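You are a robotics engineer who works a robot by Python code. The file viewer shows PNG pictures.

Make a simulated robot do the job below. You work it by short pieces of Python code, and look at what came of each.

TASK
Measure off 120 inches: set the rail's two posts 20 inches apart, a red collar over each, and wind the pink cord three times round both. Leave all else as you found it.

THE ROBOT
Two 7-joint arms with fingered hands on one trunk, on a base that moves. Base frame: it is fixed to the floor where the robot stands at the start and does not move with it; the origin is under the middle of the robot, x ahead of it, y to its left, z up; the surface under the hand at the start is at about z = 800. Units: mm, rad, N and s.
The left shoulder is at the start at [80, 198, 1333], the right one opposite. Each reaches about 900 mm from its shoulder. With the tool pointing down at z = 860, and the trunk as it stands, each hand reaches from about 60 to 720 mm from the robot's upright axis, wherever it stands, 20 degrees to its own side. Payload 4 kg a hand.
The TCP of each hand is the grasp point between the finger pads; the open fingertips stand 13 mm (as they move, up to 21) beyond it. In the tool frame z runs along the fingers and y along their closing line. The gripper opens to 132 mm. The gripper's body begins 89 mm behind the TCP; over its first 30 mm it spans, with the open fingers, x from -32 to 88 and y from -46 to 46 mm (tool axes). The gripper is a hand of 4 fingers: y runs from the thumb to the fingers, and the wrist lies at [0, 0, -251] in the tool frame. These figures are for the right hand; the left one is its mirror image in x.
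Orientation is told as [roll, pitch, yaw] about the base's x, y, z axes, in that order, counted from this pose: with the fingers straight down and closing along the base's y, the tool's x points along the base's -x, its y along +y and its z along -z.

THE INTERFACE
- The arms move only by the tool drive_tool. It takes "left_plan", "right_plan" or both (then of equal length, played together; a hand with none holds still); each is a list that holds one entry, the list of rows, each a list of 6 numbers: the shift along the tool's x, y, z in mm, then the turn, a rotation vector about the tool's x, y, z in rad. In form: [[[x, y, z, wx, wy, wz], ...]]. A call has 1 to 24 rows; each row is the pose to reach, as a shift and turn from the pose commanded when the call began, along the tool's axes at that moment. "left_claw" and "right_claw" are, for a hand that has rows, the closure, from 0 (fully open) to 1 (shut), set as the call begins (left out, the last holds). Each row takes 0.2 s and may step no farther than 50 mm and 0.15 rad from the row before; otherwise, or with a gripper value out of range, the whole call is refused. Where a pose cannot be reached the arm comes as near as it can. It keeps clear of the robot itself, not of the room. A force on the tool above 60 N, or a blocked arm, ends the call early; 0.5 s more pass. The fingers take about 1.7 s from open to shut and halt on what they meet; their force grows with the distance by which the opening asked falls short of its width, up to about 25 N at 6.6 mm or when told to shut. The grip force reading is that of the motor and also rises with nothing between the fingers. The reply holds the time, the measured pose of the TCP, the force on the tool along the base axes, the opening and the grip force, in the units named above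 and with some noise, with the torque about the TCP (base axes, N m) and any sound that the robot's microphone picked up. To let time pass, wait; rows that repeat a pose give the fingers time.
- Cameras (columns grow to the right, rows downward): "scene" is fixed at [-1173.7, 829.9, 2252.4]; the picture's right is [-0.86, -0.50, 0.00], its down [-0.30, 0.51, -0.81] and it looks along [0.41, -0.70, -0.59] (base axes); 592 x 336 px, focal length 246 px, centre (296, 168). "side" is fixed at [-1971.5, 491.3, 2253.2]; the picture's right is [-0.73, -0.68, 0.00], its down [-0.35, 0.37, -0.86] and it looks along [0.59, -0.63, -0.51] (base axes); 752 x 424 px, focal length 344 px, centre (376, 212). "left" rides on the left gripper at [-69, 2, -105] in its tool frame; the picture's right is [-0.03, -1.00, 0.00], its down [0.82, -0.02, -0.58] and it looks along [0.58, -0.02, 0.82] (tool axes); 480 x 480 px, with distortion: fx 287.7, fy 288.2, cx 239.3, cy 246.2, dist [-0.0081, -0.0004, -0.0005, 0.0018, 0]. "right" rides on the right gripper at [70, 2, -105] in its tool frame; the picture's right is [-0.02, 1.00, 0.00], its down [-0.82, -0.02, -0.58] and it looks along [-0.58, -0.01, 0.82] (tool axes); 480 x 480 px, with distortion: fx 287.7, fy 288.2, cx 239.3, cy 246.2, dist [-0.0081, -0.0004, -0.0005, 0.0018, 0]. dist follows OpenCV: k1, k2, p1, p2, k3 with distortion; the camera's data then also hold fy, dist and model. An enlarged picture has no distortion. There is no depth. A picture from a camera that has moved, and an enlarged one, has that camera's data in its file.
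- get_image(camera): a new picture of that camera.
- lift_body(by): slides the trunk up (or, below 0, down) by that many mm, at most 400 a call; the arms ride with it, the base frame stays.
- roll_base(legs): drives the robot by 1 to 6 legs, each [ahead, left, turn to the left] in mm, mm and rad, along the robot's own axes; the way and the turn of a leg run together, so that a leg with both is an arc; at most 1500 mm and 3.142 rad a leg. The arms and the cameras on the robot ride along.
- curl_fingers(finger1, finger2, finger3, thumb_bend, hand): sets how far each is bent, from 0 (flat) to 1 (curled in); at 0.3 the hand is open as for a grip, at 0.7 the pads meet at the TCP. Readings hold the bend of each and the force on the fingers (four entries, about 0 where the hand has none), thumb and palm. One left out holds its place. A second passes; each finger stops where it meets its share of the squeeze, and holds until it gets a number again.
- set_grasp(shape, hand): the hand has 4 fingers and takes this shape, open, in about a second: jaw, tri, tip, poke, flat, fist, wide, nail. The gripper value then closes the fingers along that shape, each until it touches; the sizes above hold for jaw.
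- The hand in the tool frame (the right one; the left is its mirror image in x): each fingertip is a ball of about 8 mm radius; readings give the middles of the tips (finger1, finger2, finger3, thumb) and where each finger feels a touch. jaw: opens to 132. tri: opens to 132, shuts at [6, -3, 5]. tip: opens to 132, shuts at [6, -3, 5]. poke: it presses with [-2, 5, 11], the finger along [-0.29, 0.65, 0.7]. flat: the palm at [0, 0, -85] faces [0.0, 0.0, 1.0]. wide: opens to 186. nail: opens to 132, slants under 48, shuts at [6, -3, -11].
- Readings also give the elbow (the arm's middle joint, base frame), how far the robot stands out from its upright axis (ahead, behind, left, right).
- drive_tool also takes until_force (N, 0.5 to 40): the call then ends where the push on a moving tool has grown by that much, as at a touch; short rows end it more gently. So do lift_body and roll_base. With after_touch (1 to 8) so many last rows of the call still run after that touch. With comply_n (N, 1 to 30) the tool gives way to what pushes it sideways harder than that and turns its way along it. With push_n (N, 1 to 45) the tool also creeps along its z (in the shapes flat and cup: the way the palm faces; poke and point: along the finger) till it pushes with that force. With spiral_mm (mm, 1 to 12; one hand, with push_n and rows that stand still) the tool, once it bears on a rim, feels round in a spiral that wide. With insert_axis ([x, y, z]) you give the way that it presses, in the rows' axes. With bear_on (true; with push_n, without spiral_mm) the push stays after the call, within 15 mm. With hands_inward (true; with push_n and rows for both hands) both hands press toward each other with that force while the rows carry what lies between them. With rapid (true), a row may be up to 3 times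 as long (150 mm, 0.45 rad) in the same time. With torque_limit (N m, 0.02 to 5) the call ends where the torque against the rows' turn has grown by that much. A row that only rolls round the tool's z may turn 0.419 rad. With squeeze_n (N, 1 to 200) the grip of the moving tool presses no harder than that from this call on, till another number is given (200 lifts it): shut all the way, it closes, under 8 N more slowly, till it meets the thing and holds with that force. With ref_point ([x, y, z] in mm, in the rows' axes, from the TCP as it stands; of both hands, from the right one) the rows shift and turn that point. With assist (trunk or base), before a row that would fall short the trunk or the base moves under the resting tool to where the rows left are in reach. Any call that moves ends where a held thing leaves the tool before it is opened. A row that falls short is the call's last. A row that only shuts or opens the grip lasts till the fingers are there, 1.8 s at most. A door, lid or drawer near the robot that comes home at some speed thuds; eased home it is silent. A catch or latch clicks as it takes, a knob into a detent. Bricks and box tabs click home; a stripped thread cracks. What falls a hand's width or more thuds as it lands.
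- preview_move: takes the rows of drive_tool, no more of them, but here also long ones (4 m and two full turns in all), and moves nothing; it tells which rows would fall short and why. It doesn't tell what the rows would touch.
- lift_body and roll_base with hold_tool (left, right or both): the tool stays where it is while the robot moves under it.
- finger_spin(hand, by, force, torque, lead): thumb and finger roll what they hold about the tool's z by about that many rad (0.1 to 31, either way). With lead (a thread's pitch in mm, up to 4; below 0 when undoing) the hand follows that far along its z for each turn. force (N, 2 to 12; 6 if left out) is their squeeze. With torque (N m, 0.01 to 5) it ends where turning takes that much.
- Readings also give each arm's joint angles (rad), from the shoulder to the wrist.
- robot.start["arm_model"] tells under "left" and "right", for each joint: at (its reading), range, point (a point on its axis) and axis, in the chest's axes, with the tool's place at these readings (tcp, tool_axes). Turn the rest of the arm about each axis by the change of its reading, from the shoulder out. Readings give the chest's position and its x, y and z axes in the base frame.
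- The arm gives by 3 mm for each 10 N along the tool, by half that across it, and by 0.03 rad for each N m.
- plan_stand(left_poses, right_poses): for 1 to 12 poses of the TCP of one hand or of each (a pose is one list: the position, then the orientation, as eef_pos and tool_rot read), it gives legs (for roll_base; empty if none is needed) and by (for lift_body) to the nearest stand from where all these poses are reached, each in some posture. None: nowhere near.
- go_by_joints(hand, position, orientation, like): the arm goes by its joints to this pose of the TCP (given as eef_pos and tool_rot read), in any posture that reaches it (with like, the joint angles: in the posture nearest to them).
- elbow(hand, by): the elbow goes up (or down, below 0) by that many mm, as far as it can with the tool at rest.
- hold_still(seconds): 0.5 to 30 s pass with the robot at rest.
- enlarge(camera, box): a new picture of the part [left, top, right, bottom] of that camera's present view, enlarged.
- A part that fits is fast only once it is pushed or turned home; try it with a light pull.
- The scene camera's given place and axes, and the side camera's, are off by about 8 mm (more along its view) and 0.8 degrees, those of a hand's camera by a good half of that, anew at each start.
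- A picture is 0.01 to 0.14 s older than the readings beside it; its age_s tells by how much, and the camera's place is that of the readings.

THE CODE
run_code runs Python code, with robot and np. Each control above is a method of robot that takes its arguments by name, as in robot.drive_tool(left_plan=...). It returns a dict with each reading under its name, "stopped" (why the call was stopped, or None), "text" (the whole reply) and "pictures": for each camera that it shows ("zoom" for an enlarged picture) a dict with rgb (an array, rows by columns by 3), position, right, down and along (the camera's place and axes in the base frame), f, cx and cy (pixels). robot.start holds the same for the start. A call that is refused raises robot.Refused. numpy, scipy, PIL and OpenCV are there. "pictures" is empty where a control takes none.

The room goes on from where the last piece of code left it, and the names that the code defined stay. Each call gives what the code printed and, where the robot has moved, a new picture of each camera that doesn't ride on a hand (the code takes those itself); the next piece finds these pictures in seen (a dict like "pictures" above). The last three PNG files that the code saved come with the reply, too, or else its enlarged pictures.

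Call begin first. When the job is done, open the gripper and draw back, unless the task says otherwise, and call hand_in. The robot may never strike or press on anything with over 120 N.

Request:
begin()

```text
The code runs in /workdir/runs/start0.
time: 0.0
left_eef_pos: [401.3, 225.1, 993.7]
left_tool_rot: [-0.001, 0.0, -0.001]
left_force: [-0.3, -0.3, -0.5]
left_ft_torque: [0.02, -0.02, 0.02]
left_grip_width: 131.8
left_grasp_force: 0.1
left_shape: jaw
left_bend: [0.3, 0.3, 0.3, 0.3]
left_finger forces: [0.0, 0.1, 0.1, 0.1, 0.0, 0.1]
left_fingertips: [[-18.0, 74.6, 5.5], [18.4, 74.3, 5.2], [18.1, -74.2, 4.4], [-18.8, -73.4, 4.7]]
left_joint angles: [0.082, -0.778, 1.66, 1.18, 1.295, -2.861, 2.784]
left_elbow: [115.7, 201.5, 1132.1]
right_eef_pos: [380.2, -77.6, 947.4]
right_tool_rot: [-0.001, 0.001, 0.0]
right_force: [0.1, 0.8, -0.4]
right_ft_torque: [0.01, 0.01, -0.01]
right_grip_width: 131.8
right_grasp_force: 0.0
right_shape: jaw
right_bend: [0.3, 0.3, 0.3, 0.3]
right_finger forces: [0.0, 0.1, 0.0, 0.1, 0.0, 0.0]
right_fingertips: [[17.8, 74.0, 5.5], [-18.2, 73.9, 4.7], [-17.5, -73.9, 5.1], [18.8, -73.9, 4.7]]
right_joint angles: [-0.38, -0.723, 1.466, 1.248, 1.1, -2.644, -0.091]
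right_elbow: [109.0, -187.1, 1106.5]
trunk travel left (down, up): [-742.0, 98.0]
robot x, y, heading: [0.4, -0.1, 0.001]
stands out: [496.0, 275.0, 307.0, 311.0]
chest position: [1.4, 0.7, 1332.5]
chest axes: [[1.0, 0.0, -0.0011], [0.0, 1.0, -0.0002], [0.0011, 0.0002, 1.0]]
at 0 s; pictures: scene, side
```

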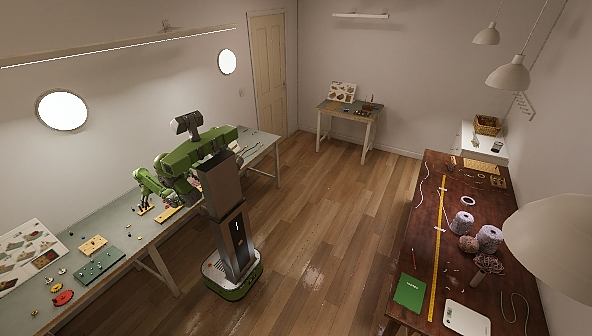

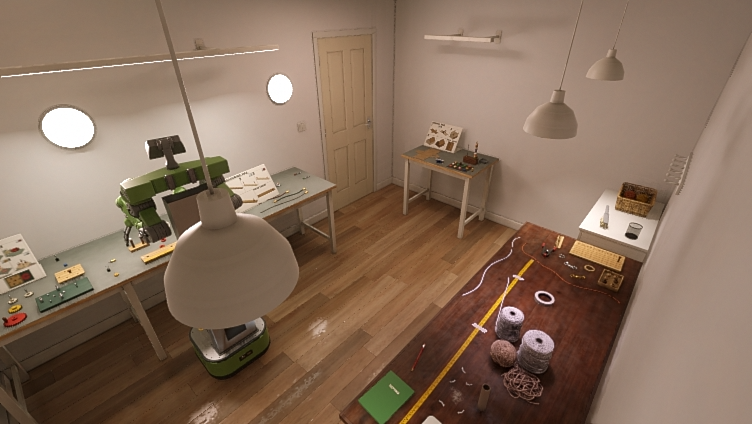

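```python
from PIL import Image
import os
def save(p,name):
    Image.fromarray(np.asarray(p['rgb']).astype(np.uint8)).save(name)
r=robot.get_image(camera='left'); print(r['text']); save(r['pictures']['left'],'l.png')
r=robot.get_image(camera='right'); save(r['pictures']['right'],'r.png')
print({k:v for k,v in r['pictures']['right'].items() if k!='rgb'})
r=robot.enlarge(camera='scene',box=[100,140,260,260]); save(r['pictures']['zoom'],'z.png')
print(robot.start.keys())
print(robot.start['arm_model'])
```

```text
taken
{'position': array([ 311.4,  -75.4, 1054.5]), 'right': array([ 0.0247,  0.9997, -0.001 ]), 'down': array([ 0.8164, -0.0195,  0.5771]), 'along': array([ 0.5769, -0.0151, -0.8167]), 'f': 287.7, 'cx': 239.3, 'cy': 246.2, 'fy': 288.2, 'dist': array([-0.0081, -0.0004, -0.0005,  0.0018,  0.    ]), 'model': 'radial', 'age_s': 0.108}
dict_keys(['stopped', 'text', 'time', 'left_eef_pos', 'left_tool_rot', 'left_force', 'left_ft_torque', 'left_grip_width', 'left_grasp_force', 'left_shape', 'left_bend', 'left_finger forces', 'left_fingertips', 'left_joint angles', 'left_elbow', 'right_eef_pos', 'right_tool_rot', 'right_force', 'right_ft_torque', 'right_grip_width', 'right_grasp_force', 'right_shape', 'right_bend', 'right_finger forces', 'right_fingertips', 'right_joint angles', 'right_elbow', 'trunk travel left (down, up)', 'robot x, y, heading', 'stands out', 'chest position', 'chest axes', 'pictures', 'arm_model'])
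{'left': {'at': [0.08168, -0.77789, 1.65998, 1.17984, 1.29503, -2.86007, 2.78415], 'range': [[-1.8675, 1.8675], [-1.15192, 2.16421], [-0.45379, 1.65806], [0.03491, 2.56563], [-2.86234, 2.86234], [-2.86234, 2.86234], [-3.00197, 3.00197]], 'point': [[78.4, 197.2, 100.3], [78.5, 197.2, 0.3], [-38.9, 187.6, -119.5], [113.3, 200.1, -198.2], [216.0, 208.5, -183.8], [398.2, 223.4, -85.7], [398.5, 223.4, -155.7]], 'axis': [[-0.0011, -0.0002, 1.0], [0.0817, -0.9967, -0.0001], [0.0817, -0.9967, -0.0001], [0.0817, -0.9967, -0.0001], [-0.8783, -0.0719, -0.4727], [-0.8126, -0.3031, 0.4978], [-0.0029, -0.0001, 1.0]], 'slides': [False, False, False, False, False, False, False], 'tcp': [399.0, 223.5, -337.1], 'tool_axes': [[-1.0, -0.0002, -0.0029], [-0.0002, 1.0, 0.0001], [0.0029, 0.0001, -1.0]]}, 'right': {'at': [-0.38013, -0.72204, 1.46695, 1.24791, 1.10026, -2.64435, -0.09041], 'range': [[-1.8675, 1.8675], [-1.15192, 2.16421], [-0.45379, 1.65806], [0.03491, 2.56563], [-2.86234, 2.86234], [-2.86234, 2.86234], [-3.00197, 3.00197]], 'point': [[78.4, -197.9, 100.2], [78.5, -197.8, 0.2], [-24.5, -239.0, -126.0], [106.0, -186.9, -224.9], [202.4, -148.4, -217.6], [378.0, -78.2, -132.4], [378.2, -78.2, -202.4]], 'axis': [[0.0011, 0.0002, -1.0], [0.3711, -0.9286, 0.0002], [0.3711, -0.9286, 0.0002], [0.3711, -0.9286, 0.0002], [0.8467, 0.3384, 0.4106], [0.8635, -0.0779, -0.4982], [0.0022, -0.0003, -1.0]], 'slides': [False, False, False, False, False, False, False], 'tcp': [378.6, -78.2, -383.8], 'tool_axes': [[-1.0, -0.0005, -0.0022], [-0.0005, 1.0, -0.0003], [0.0022, -0.0003, -1.0]]}}
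at 0 s; pictures: l.png, r.png, z.png
```

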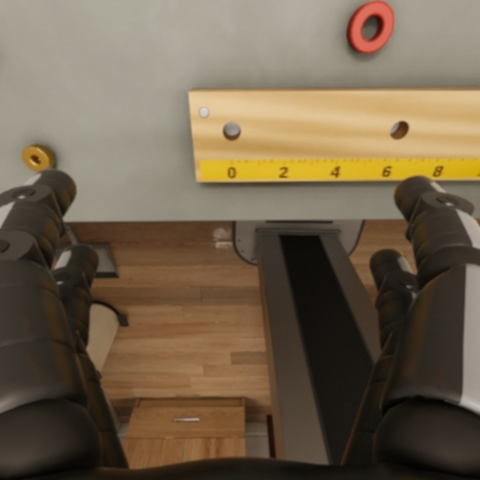

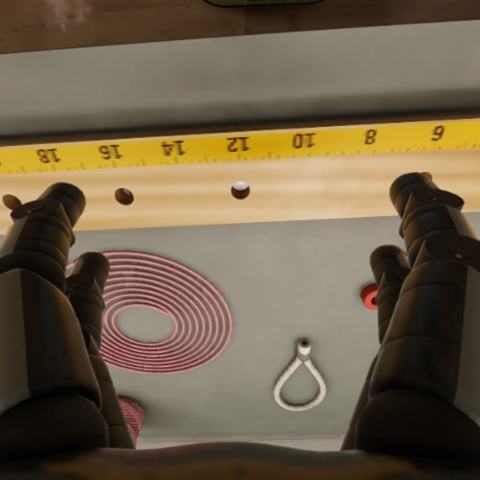

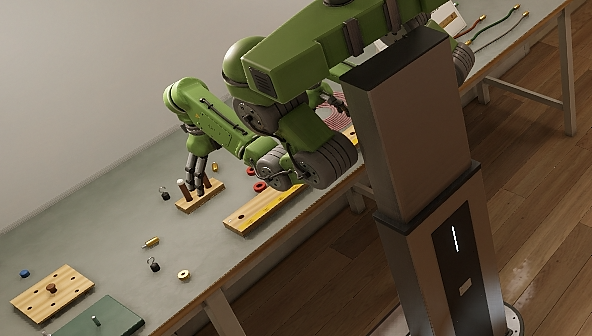

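```python
import cv2, time
from scipy.spatial.transform import Rotation as Rot
R0=np.array([[-1,0,0],[0,1,0],[0,0,-1.]])
def rpy2R(rpy): return Rot.from_euler('xyz',rpy).as_matrix()@R0
def R2rpy(R): return Rot.from_matrix(R@R0.T).as_euler('xyz')
S={'last':robot.start}
def upd(r):
    if 'left_eef_pos' in r: S['last']=r
    return r
def pose(h):
    r=S['last']; return np.array(r[h+'_eef_pos'],float), rpy2R(r[h+'_tool_rot'])
CMD={h:pose(h) for h in('left','right')}
def brief(r,hs=('left','right')):
    print('t',r.get('time'),'stopped',r.get('stopped'))
    for h in hs:
        print(' ',h,'pos',r[h+'_eef_pos'],'rot',r[h+'_tool_rot'],'F',r[h+'_force'],'T',r[h+'_ft_torque'],'w',r[h+'_grip_width'],'gf',r[h+'_grasp_force'])
def rows_to(h,targets,step=40,astep=0.12,frm=None):
    # targets: list of (pos,R) in base; returns rows
    p0,Rr=frm if frm is not None else CMD[h]
    rows=[];pp,Rp=p0,Rr
    for (p,R) in targets:
        p=np.array(p,float)
        d=np.linalg.norm(p-pp); rv=Rot.from_matrix(Rp.T@R).as_rotvec()
        n=max(1,int(np.ceil(d/step-1e-6)),int(np.ceil(np.linalg.norm(rv)/astep-1e-6)))
        for i in range(1,n+1):
            pi=pp+(p-pp)*i/n; Ri=Rp@Rot.from_rotvec(rv*i/n).as_matrix()
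            rows.append((pi,Ri))
        pp,Rp=p,R
    return rows
def rel(frm,ps):
    p0,Rr=frm
    return [list(map(float,np.r_[Rr.T@(p-p0),Rot.from_matrix(Rr.T@R).as_rotvec()])) for p,R in ps]
def img(cam,name=None):
    r=robot.get_image(camera=cam); p=r['pictures'][cam]
    if name: save(p,name)
    return p
def zoom(cam,box,name=None):
    r=robot.enlarge(camera=cam,box=list(map(int,box))); p=r['pictures']['zoom']
    if name: save(p,name)
    return p
def ray(p,u,v):
    if 'dist' in p and p.get('dist') is not None:
        K=np.array([[p['f'],0,p['cx']],[0,p.get('fy',p['f']),p['cy']],[0,0,1.]])
        xy=cv2.undistortPoints(np.array([[[u,v]]],float),K,np.array(p['dist'],float))[0,0]
    else: xy=np.array([(u-p['cx'])/p['f'],(v-p['cy'])/p.get('fy',p['f'])])
    d=np.array(p['along'])+xy[0]*np.array(p['right'])+xy[1]*np.array(p['down'])
    return np.array(p['position'],float),d/np.linalg.norm(d)
def onz(p,u,v,z):
    o,d=ray(p,u,v); return o+d*(z-o[2])/d[2]
def proj(p,X):
    d=np.array(X,float)-np.array(p['position'])
    x,y,z=d@np.array(p['right']),d@np.array(p['down']),d@np.array(p['along'])
    if 'dist' in p and p.get('dist') is not None:
        K=np.array([[p['f'],0,p['cx']],[0,p.get('fy',p['f']),p['cy']],[0,0,1.]])
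        return cv2.projectPoints(np.array([[x,y,z]]),np.zeros(3),np.zeros(3),K,np.array(p['dist'],float))[0][0,0]
    return np.array([p['cx']+p['f']*x/z,p['cy']+p.get('fy',p['f'])*y/z])
def tri(obs):
    A=np.zeros((3,3));b=np.zeros(3);rs=[]
    for p,u,v in obs:
        o,d=ray(p,u,v);M=np.eye(3)-np.outer(d,d);A+=M;b+=M@o;rs.append((o,M))
    X=np.linalg.solve(A,b)
    return X,[round(float(np.linalg.norm(M@(X-o))),1) for o,M in rs]
np.set_printoptions(precision=3,suppress=True)
def move(h,pos=None,R=None,step=40,astep=0.12,claw=None,via=None,quiet=False,extra=0,**kw):
    p0,Rr=CMD[h]
    tg=list(via or [])+[(p0 if pos is None else np.array(pos,float), Rr if R is None else R)]
    ps=rows_to(h,tg,step,astep); ps+= [ps[-1]]*extra
    r=None
    while ps:
        ch,ps=ps[:24],ps[24:]
        a={h+'_plan':[rel(CMD[h],ch)]}
        if claw is not None: a[h+'_claw']=float(claw)
        r=upd(robot.drive_tool(**a,**kw))
        if r['stopped']:
            CMD[h]=pose(h); print('STOP',r['stopped']); break
        CMD[h]=ch[-1]
    if not quiet: brief(r,(h,))
    return r
for h in('left','right'): print(CMD[h])
CMD['left']=(CMD['left'][0],R0.copy()); CMD['right']=(CMD['right'][0],R0.copy())
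r=move('left',[420,260,1130]); print(r['text'])
r=move('right',[380,-120,1130])
pl=img('left','l.png');pr=img('right','r.png')
```

```text
(array([401.3, 225.1, 993.7]), array([[-1.   ,  0.001, -0.   ],
       [ 0.001,  1.   , -0.001],
       [ 0.   , -0.001, -1.   ]]))
(array([380.2, -77.6, 947.4]), array([[-1.   , -0.   , -0.001],
       [-0.   ,  1.   , -0.001],
       [ 0.001, -0.001, -1.   ]]))
t 1.3 stopped None
  left pos [401.4, 222.9, 995.0] rot [-0.001, 0.0, -0.001] F [0.8, -0.4, 0.1] T [-0.01, -0.02, 0.02] w 131.8 gf 0.0
time: 1.3
left_eef_pos: [401.4, 222.9, 995.0]
left_tool_rot: [-0.001, 0.0, -0.001]
left_force: [0.8, -0.4, 0.1]
left_ft_torque: [-0.01, -0.02, 0.02]
left_grip_width: 131.8
left_grasp_force: 0.0
left_shape: jaw
left_bend: [0.3, 0.3, 0.3, 0.3]
left_finger forces: [0.0, 0.1, 0.1, 0.0, 0.0, 0.0]
left_fingertips: [[-18.0, 74.6, 5.5], [18.4, 74.3, 5.2], [18.1, -74.2, 4.4], [-18.8, -73.4, 4.7]]
left_joint angles: [0.082, -0.784, 1.669, 1.176, 1.297, -2.862, 2.786]
left_elbow: [114.7, 199.1, 1135.9]
left hand out of reach, approached as far as the arm can: row 1 (row 1: joint 3, 6 at its end (1 is at the shoulder); short by 35.0 mm and 0.0 rad)
right_eef_pos: [380.3, -77.3, 947.5]
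right_tool_rot: [-0.003, 0.003, 0.0]
right_force: [0.1, -0.4, -0.1]
right_ft_torque: [0.03, 0.01, 0.02]
right_grip_width: 131.8
right_grasp_force: 0.0
right_shape: jaw
right_bend: [0.3, 0.3, 0.3, 0.3]
right_finger forces: [0.0, 0.0, 0.0, 0.0, 0.0, 0.1]
right_fingertips: [[17.8, 74.0, 5.5], [-18.2, 73.9, 4.7], [-17.5, -73.9, 5.1], [18.8, -73.9, 4.7]]
right_joint angles: [-0.38, -0.721, 1.47, 1.244, 1.101, -2.646, -0.089]
right_elbow: [109.5, -181.7, 1108.0]
left joints allow a turn about the tool's z of: [5.76, -0.175]
trunk travel left (down, up): [-742.0, 98.0]
robot x, y, heading: [0.4, -0.1, 0.001]
stands out: [495.0, 275.0, 307.0, 311.0]
chest position: [1.5, 0.7, 1332.5]
chest axes: [[1.0, 0.0, -0.0012], [0.0, 1.0, -0.0002], [0.0012, 0.0002, 1.0]]
t 2.6 stopped None
  right pos [379.9, -89.7, 995.5] rot [0.001, -0.001, 0.0] F [0.7, 0.4, -0.7] T [0.05, 0.01, -0.02] w 131.8 gf 0.0
at 3 s; pictures: scene, side, l.png, r.png
```

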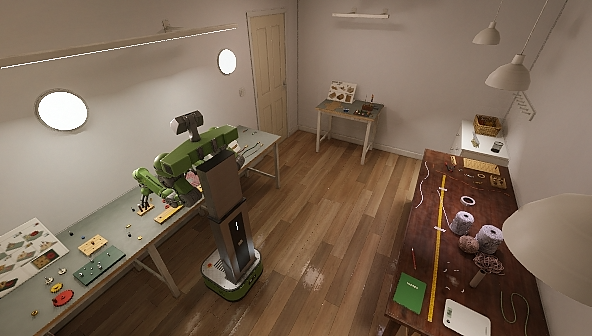

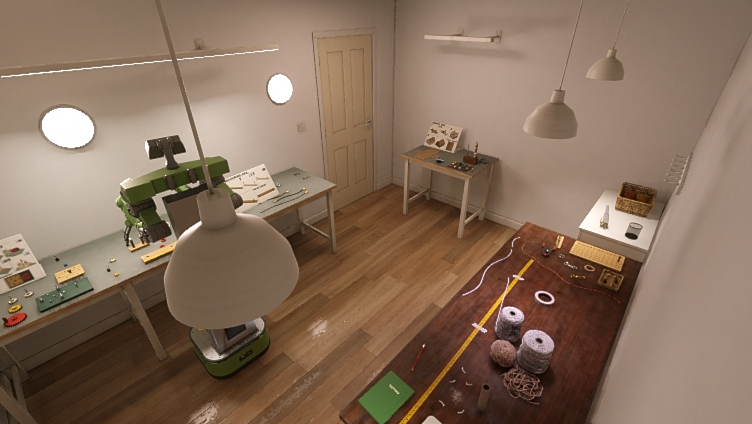

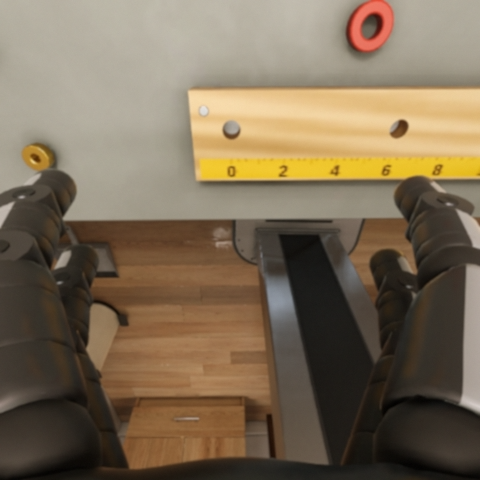

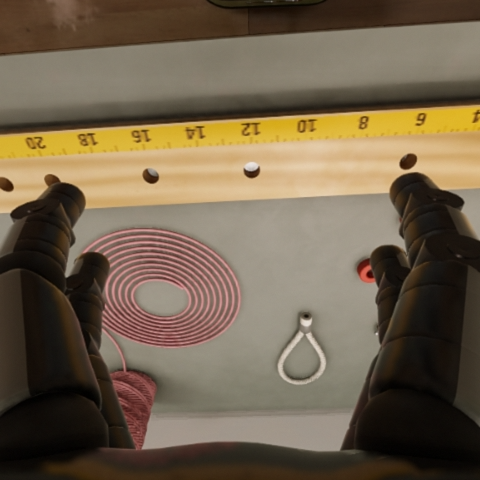

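```python
def sync(h=None):
    for k in ([h] if h else ['left','right']): CMD[k]=pose(k)
def move(h,pos=None,R=None,step=40,astep=0.12,claw=None,via=None,quiet=False,extra=0,**kw):
    p0,Rr=CMD[h]
    tg=list(via or [])+[(p0 if pos is None else np.array(pos,float), Rr if R is None else R)]
    ps=rows_to(h,tg,step,astep); ps+= [ps[-1]]*extra
    r=None
    while ps:
        ch,ps=ps[:24],ps[24:]
        a={h+'_plan':[rel(CMD[h],ch)]}
        if claw is not None: a[h+'_claw']=float(claw)
        r=upd(robot.drive_tool(**a,**kw))
        ex=[l for l in r['text'].split('\n') if 'out of reach' in l or 'short' in l or 'sound' in l]
        if ex: print(ex)
        if r['stopped'] or any('reach' in l or 'short' in l for l in ex):
            CMD[h]=pose(h); print('STOP',r['stopped']); break
        CMD[h]=ch[-1]
    if not quiet: brief(r,(h,))
    return r
r=upd(robot.lift_body(by=95)); print(r['text']); sync()
pl=img('left','l.png');pr=img('right','r.png')
z=zoom('side',[90,200,230,280],'z.png')
```

```text
time: 4.3
left_eef_pos: [402.4, 224.1, 1089.7]
left_tool_rot: [0.0, -0.005, -0.001]
left_force: [-0.1, 0.9, -0.5]
left_ft_torque: [0.03, -0.02, 0.0]
left_grip_width: 131.8
left_grasp_force: 0.1
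left_shape: jaw
left_bend: [0.3, 0.3, 0.3, 0.3]
left_finger forces: [0.1, 0.0, 0.0, 0.0, 0.0, 0.0]
left_fingertips: [[-18.0, 74.6, 5.5], [18.4, 74.3, 5.2], [18.1, -74.2, 4.4], [-18.8, -73.4, 4.7]]
left_joint angles: [0.082, -0.787, 1.672, 1.182, 1.295, -2.859, 2.784]
left_elbow: [112.3, 197.6, 1227.8]
right_eef_pos: [378.9, -88.9, 1089.3]
right_tool_rot: [0.001, -0.001, 0.0]
right_force: [-0.4, -0.5, -0.2]
right_ft_torque: [0.03, -0.02, 0.0]
right_grip_width: 131.8
right_grasp_force: 0.1
right_shape: jaw
right_bend: [0.3, 0.3, 0.3, 0.3]
right_finger forces: [0.0, 0.0, 0.0, 0.0, 0.0, 0.0]
right_fingertips: [[17.8, 74.0, 5.5], [-18.2, 73.9, 4.7], [-17.5, -73.9, 5.1], [18.8, -73.9, 4.7]]
right_joint angles: [-0.346, -0.799, 1.674, 1.19, 1.309, -2.875, 0.084]
right_elbow: [109.6, -190.1, 1228.0]
trunk travel left (down, up): [-837.0, 3.0]
robot x, y, heading: [0.4, -0.1, 0.001]
stands out: [495.0, 275.0, 307.0, 309.0]
chest position: [1.4, 0.7, 1424.7]
chest axes: [[1.0, 0.0, -0.0012], [0.0, 1.0, -0.0002], [0.0012, 0.0002, 1.0]]
at 4 s; pictures: scene, side, l.png, r.png, z.png
```

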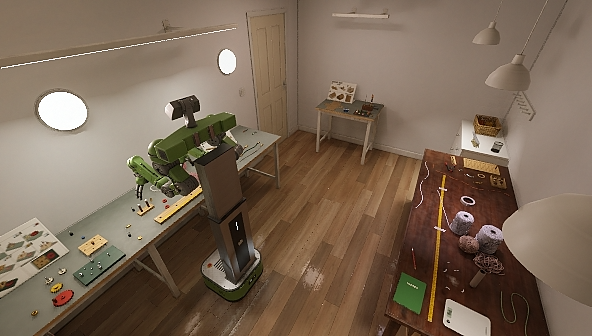

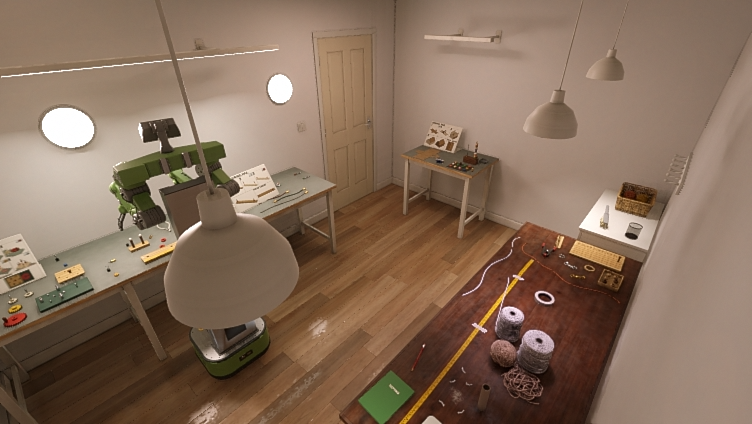

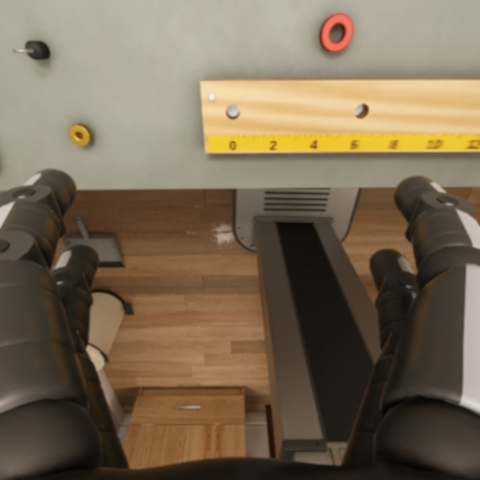

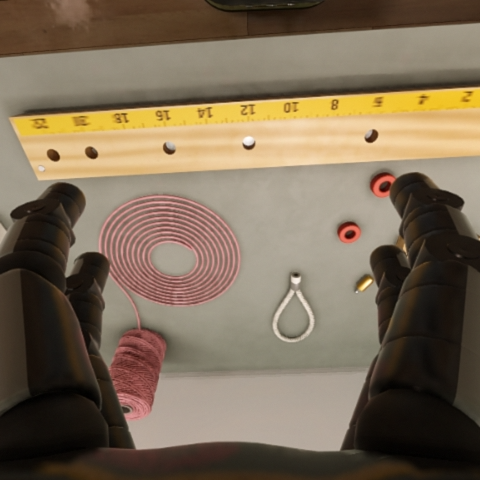

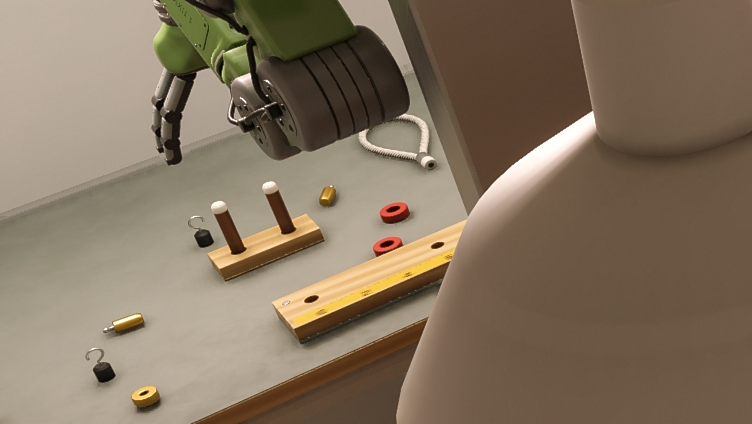

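```python
p1=pr;p1l=pl
z=zoom('right',[0,80,240,320],'z1.png')
z=zoom('right',[70,180,250,360],'z2.png')
z=zoom('right',[240,60,480,300],'z3.png')
```

```text
at 4 s; pictures: z1.png, z2.png, z3.png
```

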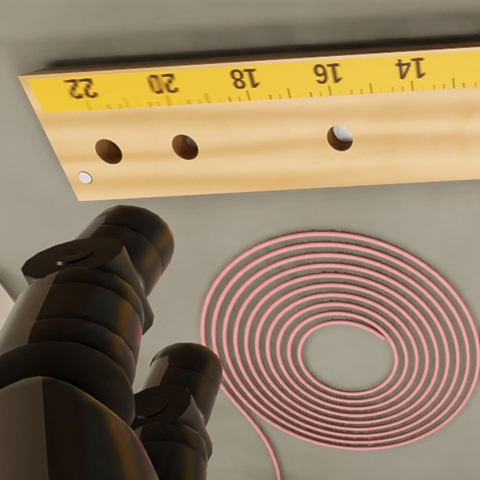

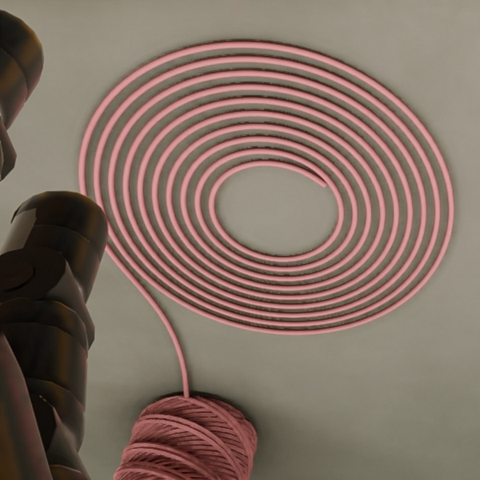

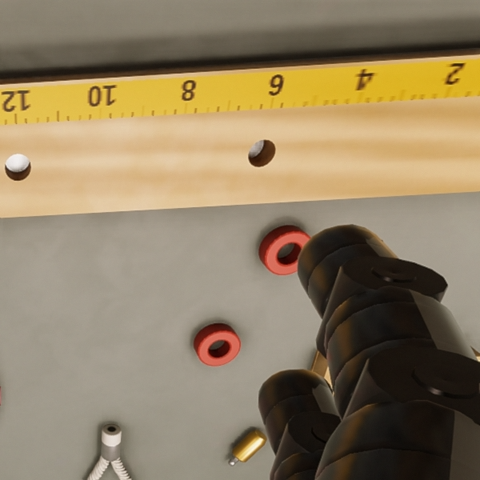

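```python
for n,(u,v,zz) in dict(h22=(54,156,820),h20=(92,153,820),h16=(170,148,820),h12=(249,143,820),h6=(371,136,820),c1=(383,185,806),c2=(349,232,806),coil=(173,258,800),end=(192,250,800),spool=(138,330,800),spool2=(131,410,815),loop=(296,276,800),wall=(240,372,800),edge=(240,42,800)).items():
    print(n,onz(p1,u,v,zz))
for n,(u,v,zz) in dict(h0=(233,111,820),h6=(362,110,820),c1=(336,33,806),edge=(240,188,800)).items():
    print(n,onz(p1l,u,v,zz))
def Rm(roll=0,pitch=0,yaw=0): return rpy2R([roll,pitch,yaw])
def prev(h,targets):
    r=robot.preview_move(**{h+'_plan':[rel(CMD[h],targets)]}); print(r['text']); return r
prev('right',[(np.array([450,-150,1060]),Rm(0,0.6,0))])
prev('left',[(np.array([560,200,1060]),Rm(0,-0.6,0))])
```

```text
h22 [ 425.478 -333.499  820.   ]
h20 [ 423.    -281.913  820.   ]
h16 [ 419.384 -178.754  820.   ]
h12 [415.747 -76.809 820.   ]
h6 [410.885  76.792 820.   ]
c1 [483.629 116.574 806.   ]
c2 [563.035  83.23  806.   ]
coil [ 612.952 -209.087  800.   ]
end [ 596.644 -173.988  800.   ]
spool [ 803.773 -314.496  800.   ]
spool2 [1121.875 -403.578  815.   ]
loop [659.589   8.119 800.   ]
wall [ 967.398 -100.903  800.   ]
edge [309.999 -86.047 800.   ]
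h0 [406.245 232.826 820.   ]
h6 [411.327  78.376 820.   ]
c1 [485.076 121.908 806.   ]
edge [299.015 221.376 800.   ]
right hand would fall short: row 1 (row 1: joint 3, 6 at its end (1 is at the shoulder); short by 97.0 mm and 0.611 rad; no clear posture reaches the last pose from here; it does with the base 424.0 mm ahead and 424.0 to the left; it does with the tool turned by [0.157, -0.192, -0.105] rad about the base axes; with assist the robot looks for a place from which the rows are in reach)
right fingertips at the last pose, as now bent (base frame): [[433.0, -76.0, 1067.0], [463.0, -76.0, 1046.0], [463.0, -224.0, 1046.0], [434.0, -224.0, 1067.0]]
every row is in reach
left fingertips at the last pose, as now bent (base frame): [[576.0, 274.0, 1066.0], [546.0, 274.0, 1046.0], [546.0, 126.0, 1046.0], [576.0, 126.0, 1066.0]]
at 4 s; pictures: scene, side
```

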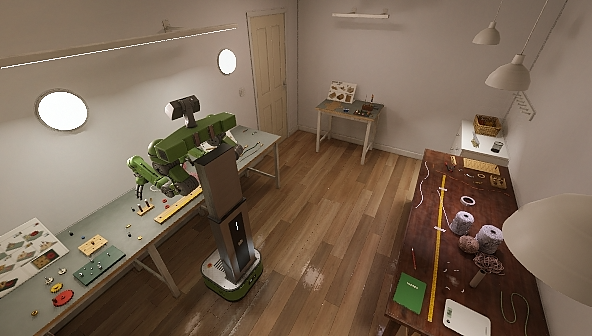

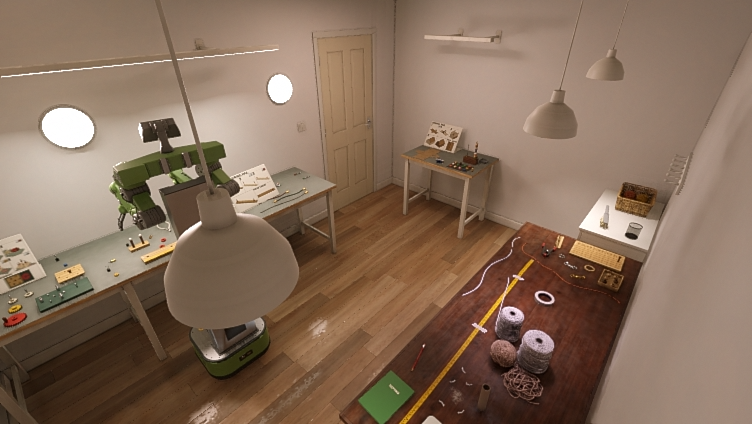

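```python
r=move('left',[560,200,1060],Rm(0,-0.6,0))
p2l=img('left','l.png'); print({k:v for k,v in p2l.items() if k!='rgb'})
r=move('left',[560,40,1060],Rm(0,-0.6,0))
p3l=img('left','l2.png')
```

```text
t 5.9 stopped None
  left pos [558.7, 199.7, 1059.9] rot [0.005, -0.594, 0.003] F [-0.7, 0.4, -0.4] T [0.01, 0.02, 0.05] w 131.8 gf 0.0
{'position': array([ 555.4,  201.8, 1186. ]), 'right': array([ 0.026, -1.   ,  0.011]), 'down': array([-0.999, -0.026,  0.019]), 'along': array([-0.019, -0.011, -1.   ]), 'f': 287.7, 'cx': 239.3, 'cy': 246.2, 'fy': 288.2, 'dist': array([-0.008, -0.   , -0.001,  0.002,  0.   ]), 'model': 'radial', 'age_s': 0.091}
t 7.7 stopped None
  left pos [558.7, 40.5, 1059.7] rot [0.0, -0.6, 0.001] F [-0.3, 1.0, 0.2] T [-0.01, 0.03, 0.04] w 131.8 gf 0.1
at 8 s; pictures: scene, side, l.png, l2.png
```

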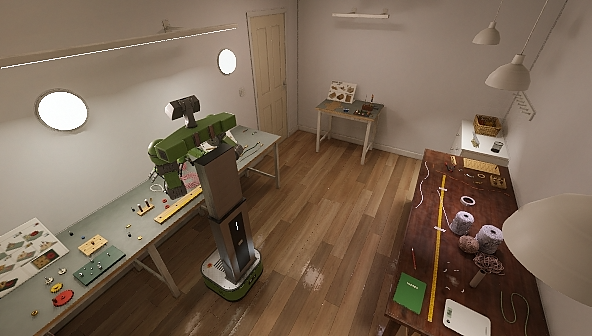

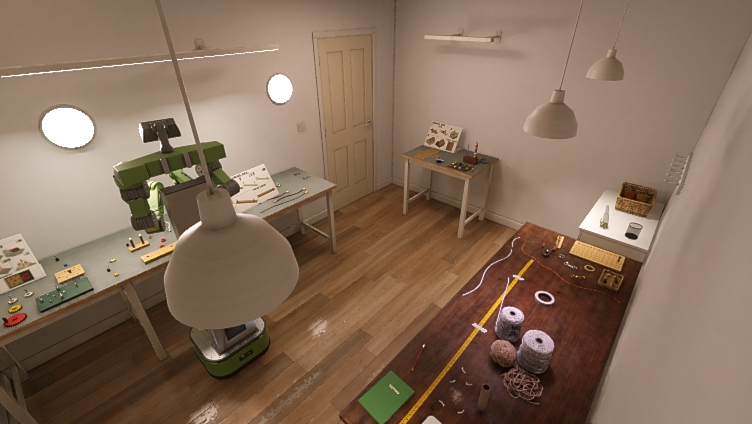

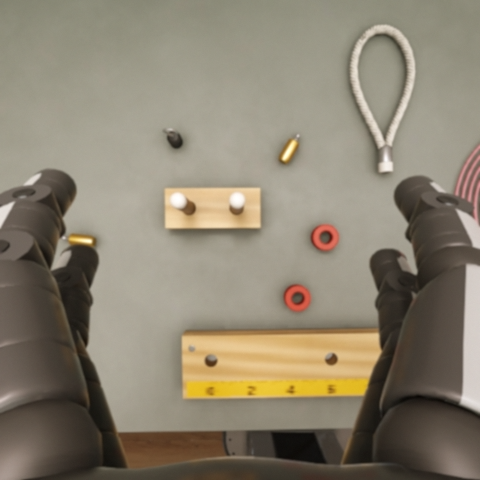

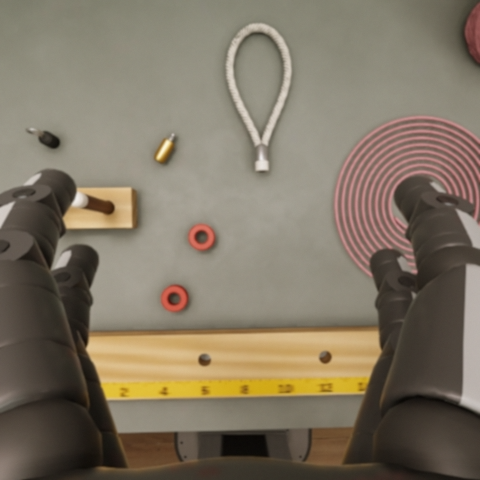

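```python
z3a=zoom('left',[150,205,250,325],'z1.png')
z3b=zoom('left',[40,160,160,260],'z2.png')
print({k:v for k,v in z3a.items() if k!='rgb'}, z3a['rgb'].shape)
z=zoom('side',[118,225,178,265],'z3.png'); zs1=z
```

```text
{'position': array([ 556.8,   43.2, 1186.5]), 'right': array([ 0.021, -1.   ,  0.014]), 'down': array([-1.   , -0.02 ,  0.015]), 'along': array([-0.015, -0.015, -1.   ]), 'f': 1149.4, 'cx': 397.7, 'cy': 164.5, 'age_s': 0.077} (480, 480, 3)
at 8 s; pictures: z1.png, z2.png, z3.png
```

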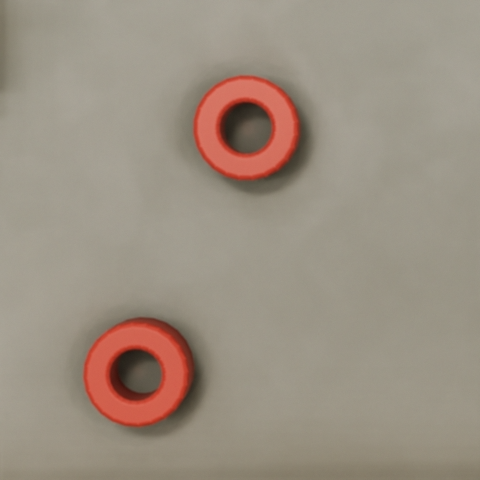

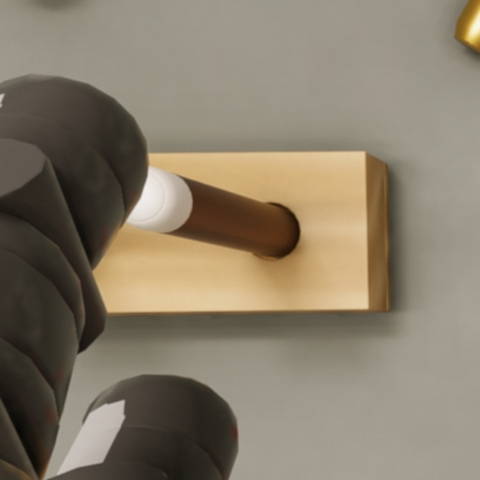

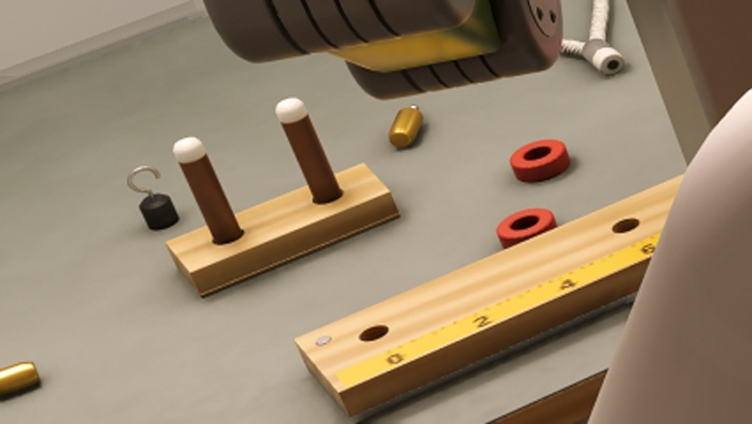

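```python
FE={}
FE['c1'],e1=tri([(p2l,297.5,298),(p3l,175,298)]);FE['c2'],e2=tri([(p2l,325,237),(p3l,202,237)])
FE['h6'],e3=tri([(p2l,331,358.5),(p3l,204.5,359.5)])
print(FE,e1,e2,e3)
print(tri([(p2l,237,201),(p3l,78,199)]))
zr=FE['h6'][2]
FE['h0']=onz(p2l,211,360,zr);FE['h12']=onz(p3l,325,357,zr)
for k,(u,v) in dict(h22=(54,156),h20=(92,153),h16=(170,148)).items(): FE[k]=onz(p1,u,v,zr)
print(FE)
def zoom_at(cam,X,rad,base=None,name=None):
    p=base if base is not None else img(cam)
    uv=proj(p,X); d=(np.array(X)-p['position'])@p['along']
    if d<=0: return None
    h=max(25,int(rad*p['f']/d*1.15))
    u,v=int(round(uv[0])),int(round(uv[1]))
    W,H=p['rgb'].shape[1],p['rgb'].shape[0]
    if u<10 or v<10 or u>W-10 or v>H-10: return None
    l=min(max(u-h,0),W-2*h);t=min(max(v-h,0),H-2*h)
    return zoom(cam,[l,t,l+2*h,t+2*h],name)
def seg(z,kind):
    a=cv2.GaussianBlur(z['rgb'].astype(np.float32),(0,0),1.5)
    R_,G,B=a[...,0],a[...,1],a[...,2]
    if kind=='c':
        m=((R_-G)/(R_+G+1)>0.2)
    else:
        y=(R_+G)/2-B*0.8
        ref=np.percentile(y[160:320,100:380],80)
        m=(y<0.68*ref)
    return m.astype(np.uint8)
def det(z,kind,X):
    m=seg(z,kind); uv=proj(z,X)
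    m=cv2.morphologyEx(m,cv2.MORPH_OPEN,np.ones((3,3),np.uint8))
    cs,_=cv2.findContours(m,cv2.RETR_LIST,cv2.CHAIN_APPROX_NONE)
    d=(np.array(X)-z['position'])@z['along']; rp=(17 if kind=='c' else 8.5)*z['f']/d
    best=None
    for c in cs:
        if len(c)<20: continue
        A=cv2.contourArea(c)
        if not(0.45<A/(np.pi*rp**2)<1.9): continue
        if c[:,0,:].min()<2 or c[:,0,:].max()>477: continue
        el=cv2.fitEllipse(c); Ae=np.pi*el[1][0]*el[1][1]/4
        hull=cv2.contourArea(cv2.convexHull(c))
        if abs(A/Ae-1)>0.04 or A/hull<0.96: continue
        dd=np.linalg.norm(np.array(el[0])-uv)
        if best is None or dd<best[0]: best=(dd,el)
    return None if best is None else best[1]
OBS=[]
def sheet(ims,name,n=4,s=240):
    rows=(len(ims)+n-1)//n
    c=np.zeros((rows*s,n*s,3),np.uint8)
    for i,a in enumerate(ims): c[i//n*s:(i//n+1)*s,i%n*s:(i%n+1)*s]=cv2.resize(a,(s,s),interpolation=cv2.INTER_AREA)
    Image.fromarray(c).save(name)
VID=[0]
def survey(cam,names=None):
    p=img(cam); ims=[]; VID[0]+=1
    for k in (names or FE):
        if k[0] not in 'ch': continue
        z=zoom_at(cam,FE[k],30,p)
        if z is None: continue
        el=det(z,k[0],FE[k]); a=z['rgb'].copy()
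        if el is not None:
            cv2.ellipse(a,el,(0,255,0),1); 
            OBS.append(dict(cam=cam,k=k,z={kk:vv for kk,vv in z.items() if kk!='rgb'},uv=el[0],ax=el[1],vid=VID[0]))
            cv2.putText(a,k,(10,40),0,1.4,(0,0,255),2); ims.append(a)
    return p,ims
p,ims=survey('left'); p,ims2=survey('right'); sheet(ims+ims2,'s.png')
```

```text
{'c1': array([482.51 , 120.022, 813.055]), 'c2': array([562.578,  86.457, 812.444]), 'h6': array([409.585,  78.779, 828.428])} [0.2, 0.2] [0.5, 0.5] [0.7, 0.7]
(array([595.757, 202.056, 895.982]), [0.6, 0.6])
{'c1': array([482.51 , 120.022, 813.055]), 'c2': array([562.578,  86.457, 812.444]), 'h6': array([409.585,  78.779, 828.428]), 'h0': array([405.135, 229.678, 828.428]), 'h12': array([414.319, -72.611, 828.428]), 'h22': array([ 422.897, -327.967,  828.428]), 'h20': array([ 420.475, -277.539,  828.428]), 'h16': array([ 416.94 , -176.695,  828.428])}
at 8 s; pictures: s.png
```

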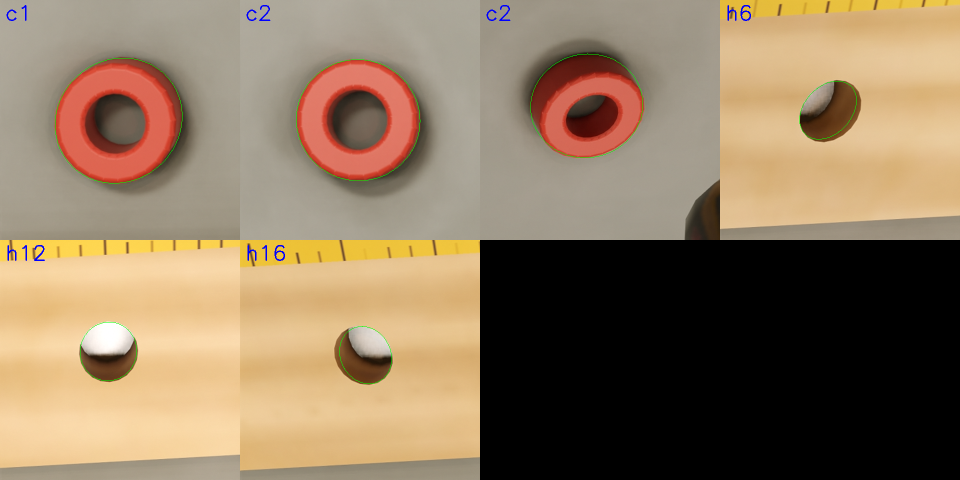

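```python
def seg(z,kind):
    a=cv2.GaussianBlur(z['rgb'].astype(np.float32),(0,0),1.2)
    R_,G,B=a[...,0],a[...,1],a[...,2]
    if kind=='c':
        m=((R_-G)/(R_+G+1)>0.2)
    else:
        sl=(slice(140,340),slice(100,380))
        sat=(R_-B)/(R_+1)
        g0=np.percentile(G[sl],65); wood=(G[sl]>0.9*g0)&(sat[sl]>0.15)
        s0=np.median(sat[sl][wood]) if wood.any() else 0.4
        m=(G<0.76*g0)|(sat<0.6*s0)
        m=cv2.morphologyEx(m.astype(np.uint8),cv2.MORPH_CLOSE,np.ones((7,7),np.uint8))
    return m.astype(np.uint8)
OBS=[]
A=[]
p,ims=survey('left');A+=ims
p,ims=survey('right');A+=ims
for pos,R in [([520,130,980],Rm(0,-0.45,0)),([500,190,960],Rm(0,0,0)),([480,150,980],Rm(0,-0.2,-0.7)),([450,190,980],Rm(0,-0.1,0.8))]:
    r=move('left',pos,R); robot.hold_still(seconds=0.5); p,ims=survey('left');A+=ims
    save(p,'l%d.png'%VID[0])
sheet(A,'s.png',6,160)
```

```text
t 9.5 stopped None
  left pos [518.6, 130.9, 980.0] rot [-0.003, -0.453, 0.005] F [0.0, -0.2, 0.0] T [0.01, 0.01, 0.01] w 131.8 gf 0.1
t 11.2 stopped None
  left pos [499.7, 190.3, 960.6] rot [-0.001, -0.005, 0.001] F [0.0, -0.3, -0.1] T [0.0, 0.01, 0.01] w 131.8 gf 0.2
t 13.5 stopped None
  left pos [478.8, 149.7, 982.1] rot [0.003, -0.202, -0.696] F [0.5, -0.2, 0.3] T [0.02, 0.01, 0.0] w 131.8 gf 0.2
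['left hand out of reach, approached as far as the arm can: row 13 (row 13: joint 3, 7 at its end (1 is at the shoulder); short by 2.0 mm and 0.07 rad)']
STOP None
t 17.2 stopped None
  left pos [450.2, 190.8, 980.0] rot [-0.009, -0.107, 0.735] F [-0.3, -0.6, 0.0] T [0.0, 0.0, 0.03] w 131.8 gf 0.1
at 18 s; pictures: scene, side, l7.png, l8.png, s.png
```

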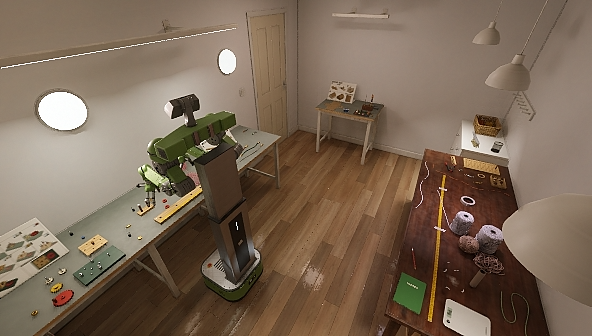

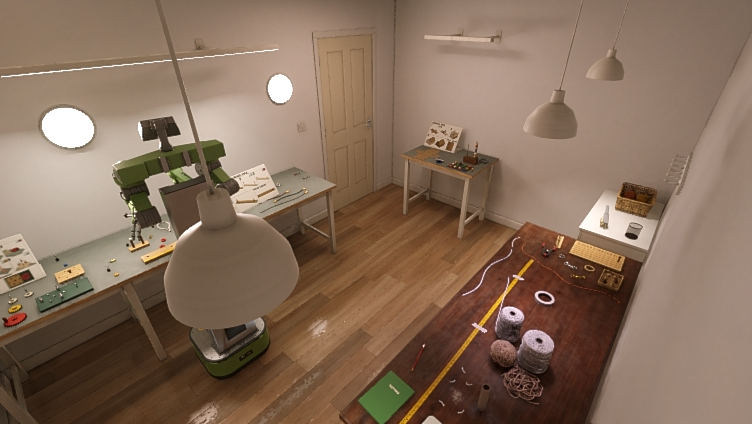

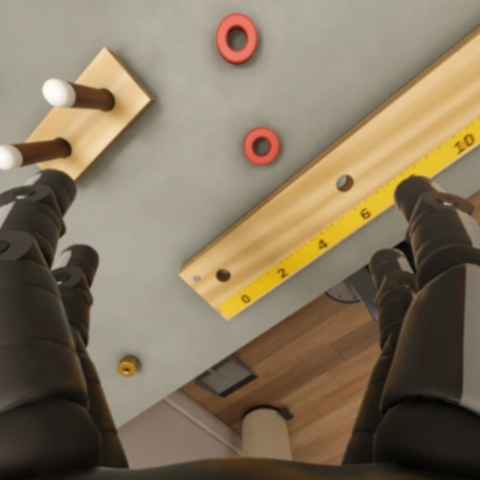

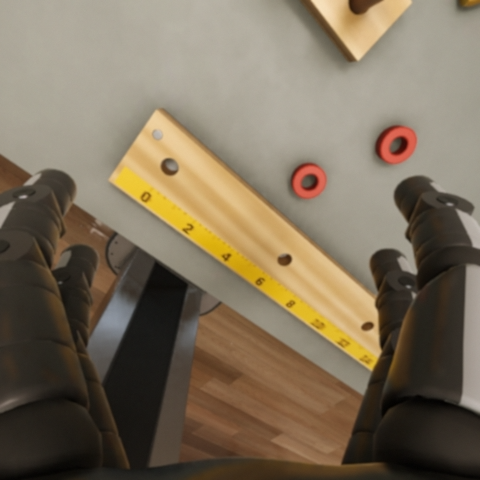

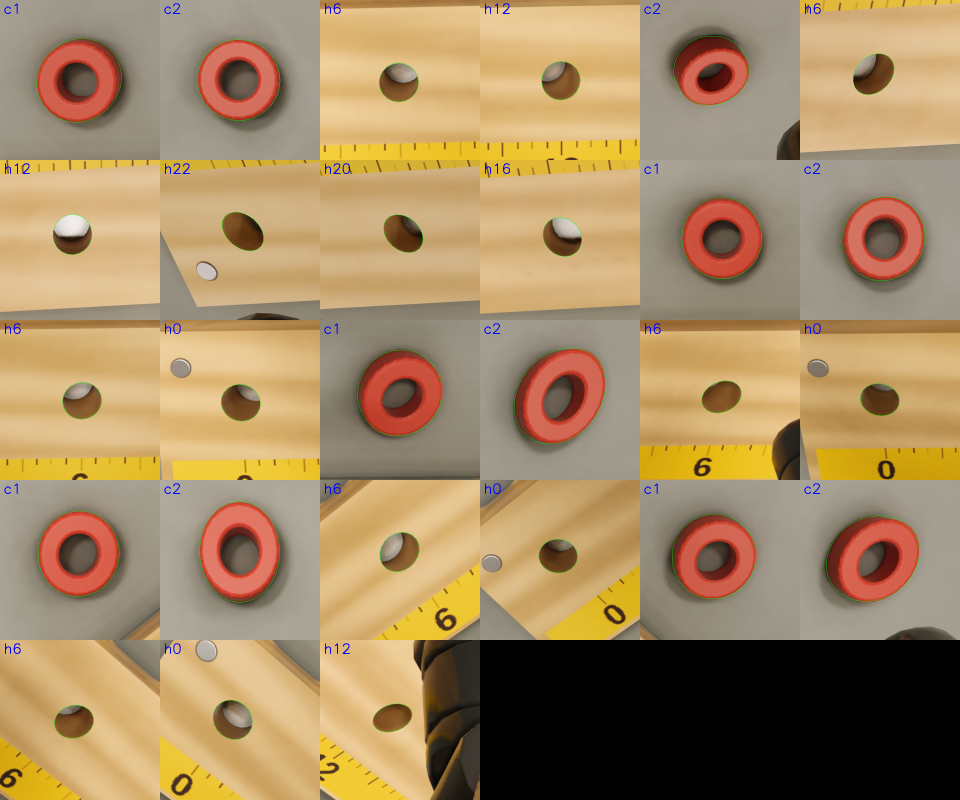

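```python
A=[]
for pos,R in [([470,100,1000],Rm(0,-0.1,-0.3)),([470,80,1000],Rm(0,-0.1,-1.4)),([470,300,1040],Rm(0,-0.1,-0.8))]:
    r=move('left',pos,R); robot.hold_still(seconds=0.5); p,ims=survey('left');A+=ims
r=move('left',[380,400,1060],Rm(0,0,0))
for pos,R in [([390,-250,980],Rm(0,0,0)),([400,-30,1000],Rm(0,0,0)),([420,60,1000],Rm(0,0,0.7)),([420,-80,1000],Rm(0,0,1.4)),([400,-230,960],Rm(0,0,-0.7))]:
    r=move('right',pos,R); robot.hold_still(seconds=0.5); p,ims=survey('right');A+=ims
    save(p,'r%d.png'%VID[0])
sheet(A,'s.png',8,120)
```

```text
t 20.6 stopped None
  left pos [470.4, 99.6, 998.3] rot [-0.002, -0.095, -0.294] F [0.0, -0.1, 0.6] T [0.01, -0.02, -0.01] w 131.8 gf 0.2
t 24.2 stopped None
  left pos [471.6, 79.3, 999.1] rot [-0.006, -0.1, -1.395] F [-0.1, -0.2, 0.3] T [0.01, 0.02, 0.02] w 131.8 gf 0.0
t 26.6 stopped None
  left pos [468.6, 299.7, 1038.5] rot [-0.005, -0.102, -0.797] F [-0.1, 0.2, -0.2] T [-0.01, 0.0, -0.01] w 131.8 gf 0.0
t 29.0 stopped None
  left pos [378.9, 400.7, 1058.4] rot [-0.001, 0.004, 0.004] F [-0.2, 1.1, 0.1] T [0.01, 0.01, 0.03] w 131.8 gf 0.1
t 30.5 stopped None
  right pos [390.9, -251.4, 979.6] rot [0.006, -0.001, -0.001] F [-0.9, -0.5, -0.3] T [0.0, -0.02, 0.0] w 131.8 gf 0.1
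t 33.3 stopped None
  right pos [400.3, -31.5, 999.1] rot [0.0, -0.001, 0.0] F [0.2, 0.9, 0.6] T [-0.01, -0.01, -0.02] w 131.8 gf 0.0
t 35.6 stopped None
  right pos [420.5, 59.6, 999.8] rot [0.0, -0.003, 0.703] F [-0.4, -0.5, 0.3] T [0.0, 0.0, 0.0] w 131.8 gf 0.1
t 37.8 stopped None
  right pos [423.0, -81.6, 1000.5] rot [-0.002, -0.006, 1.409] F [-0.3, -0.4, 0.5] T [-0.06, 0.04, 0.02] w 131.8 gf 0.1
t 42.8 stopped None
  right pos [401.7, -232.2, 959.6] rot [0.001, 0.001, -0.702] F [-0.3, 0.8, -0.3] T [0.01, -0.02, -0.01] w 131.8 gf 0.0
at 43 s; pictures: scene, side, r15.png, r16.png, s.png
```

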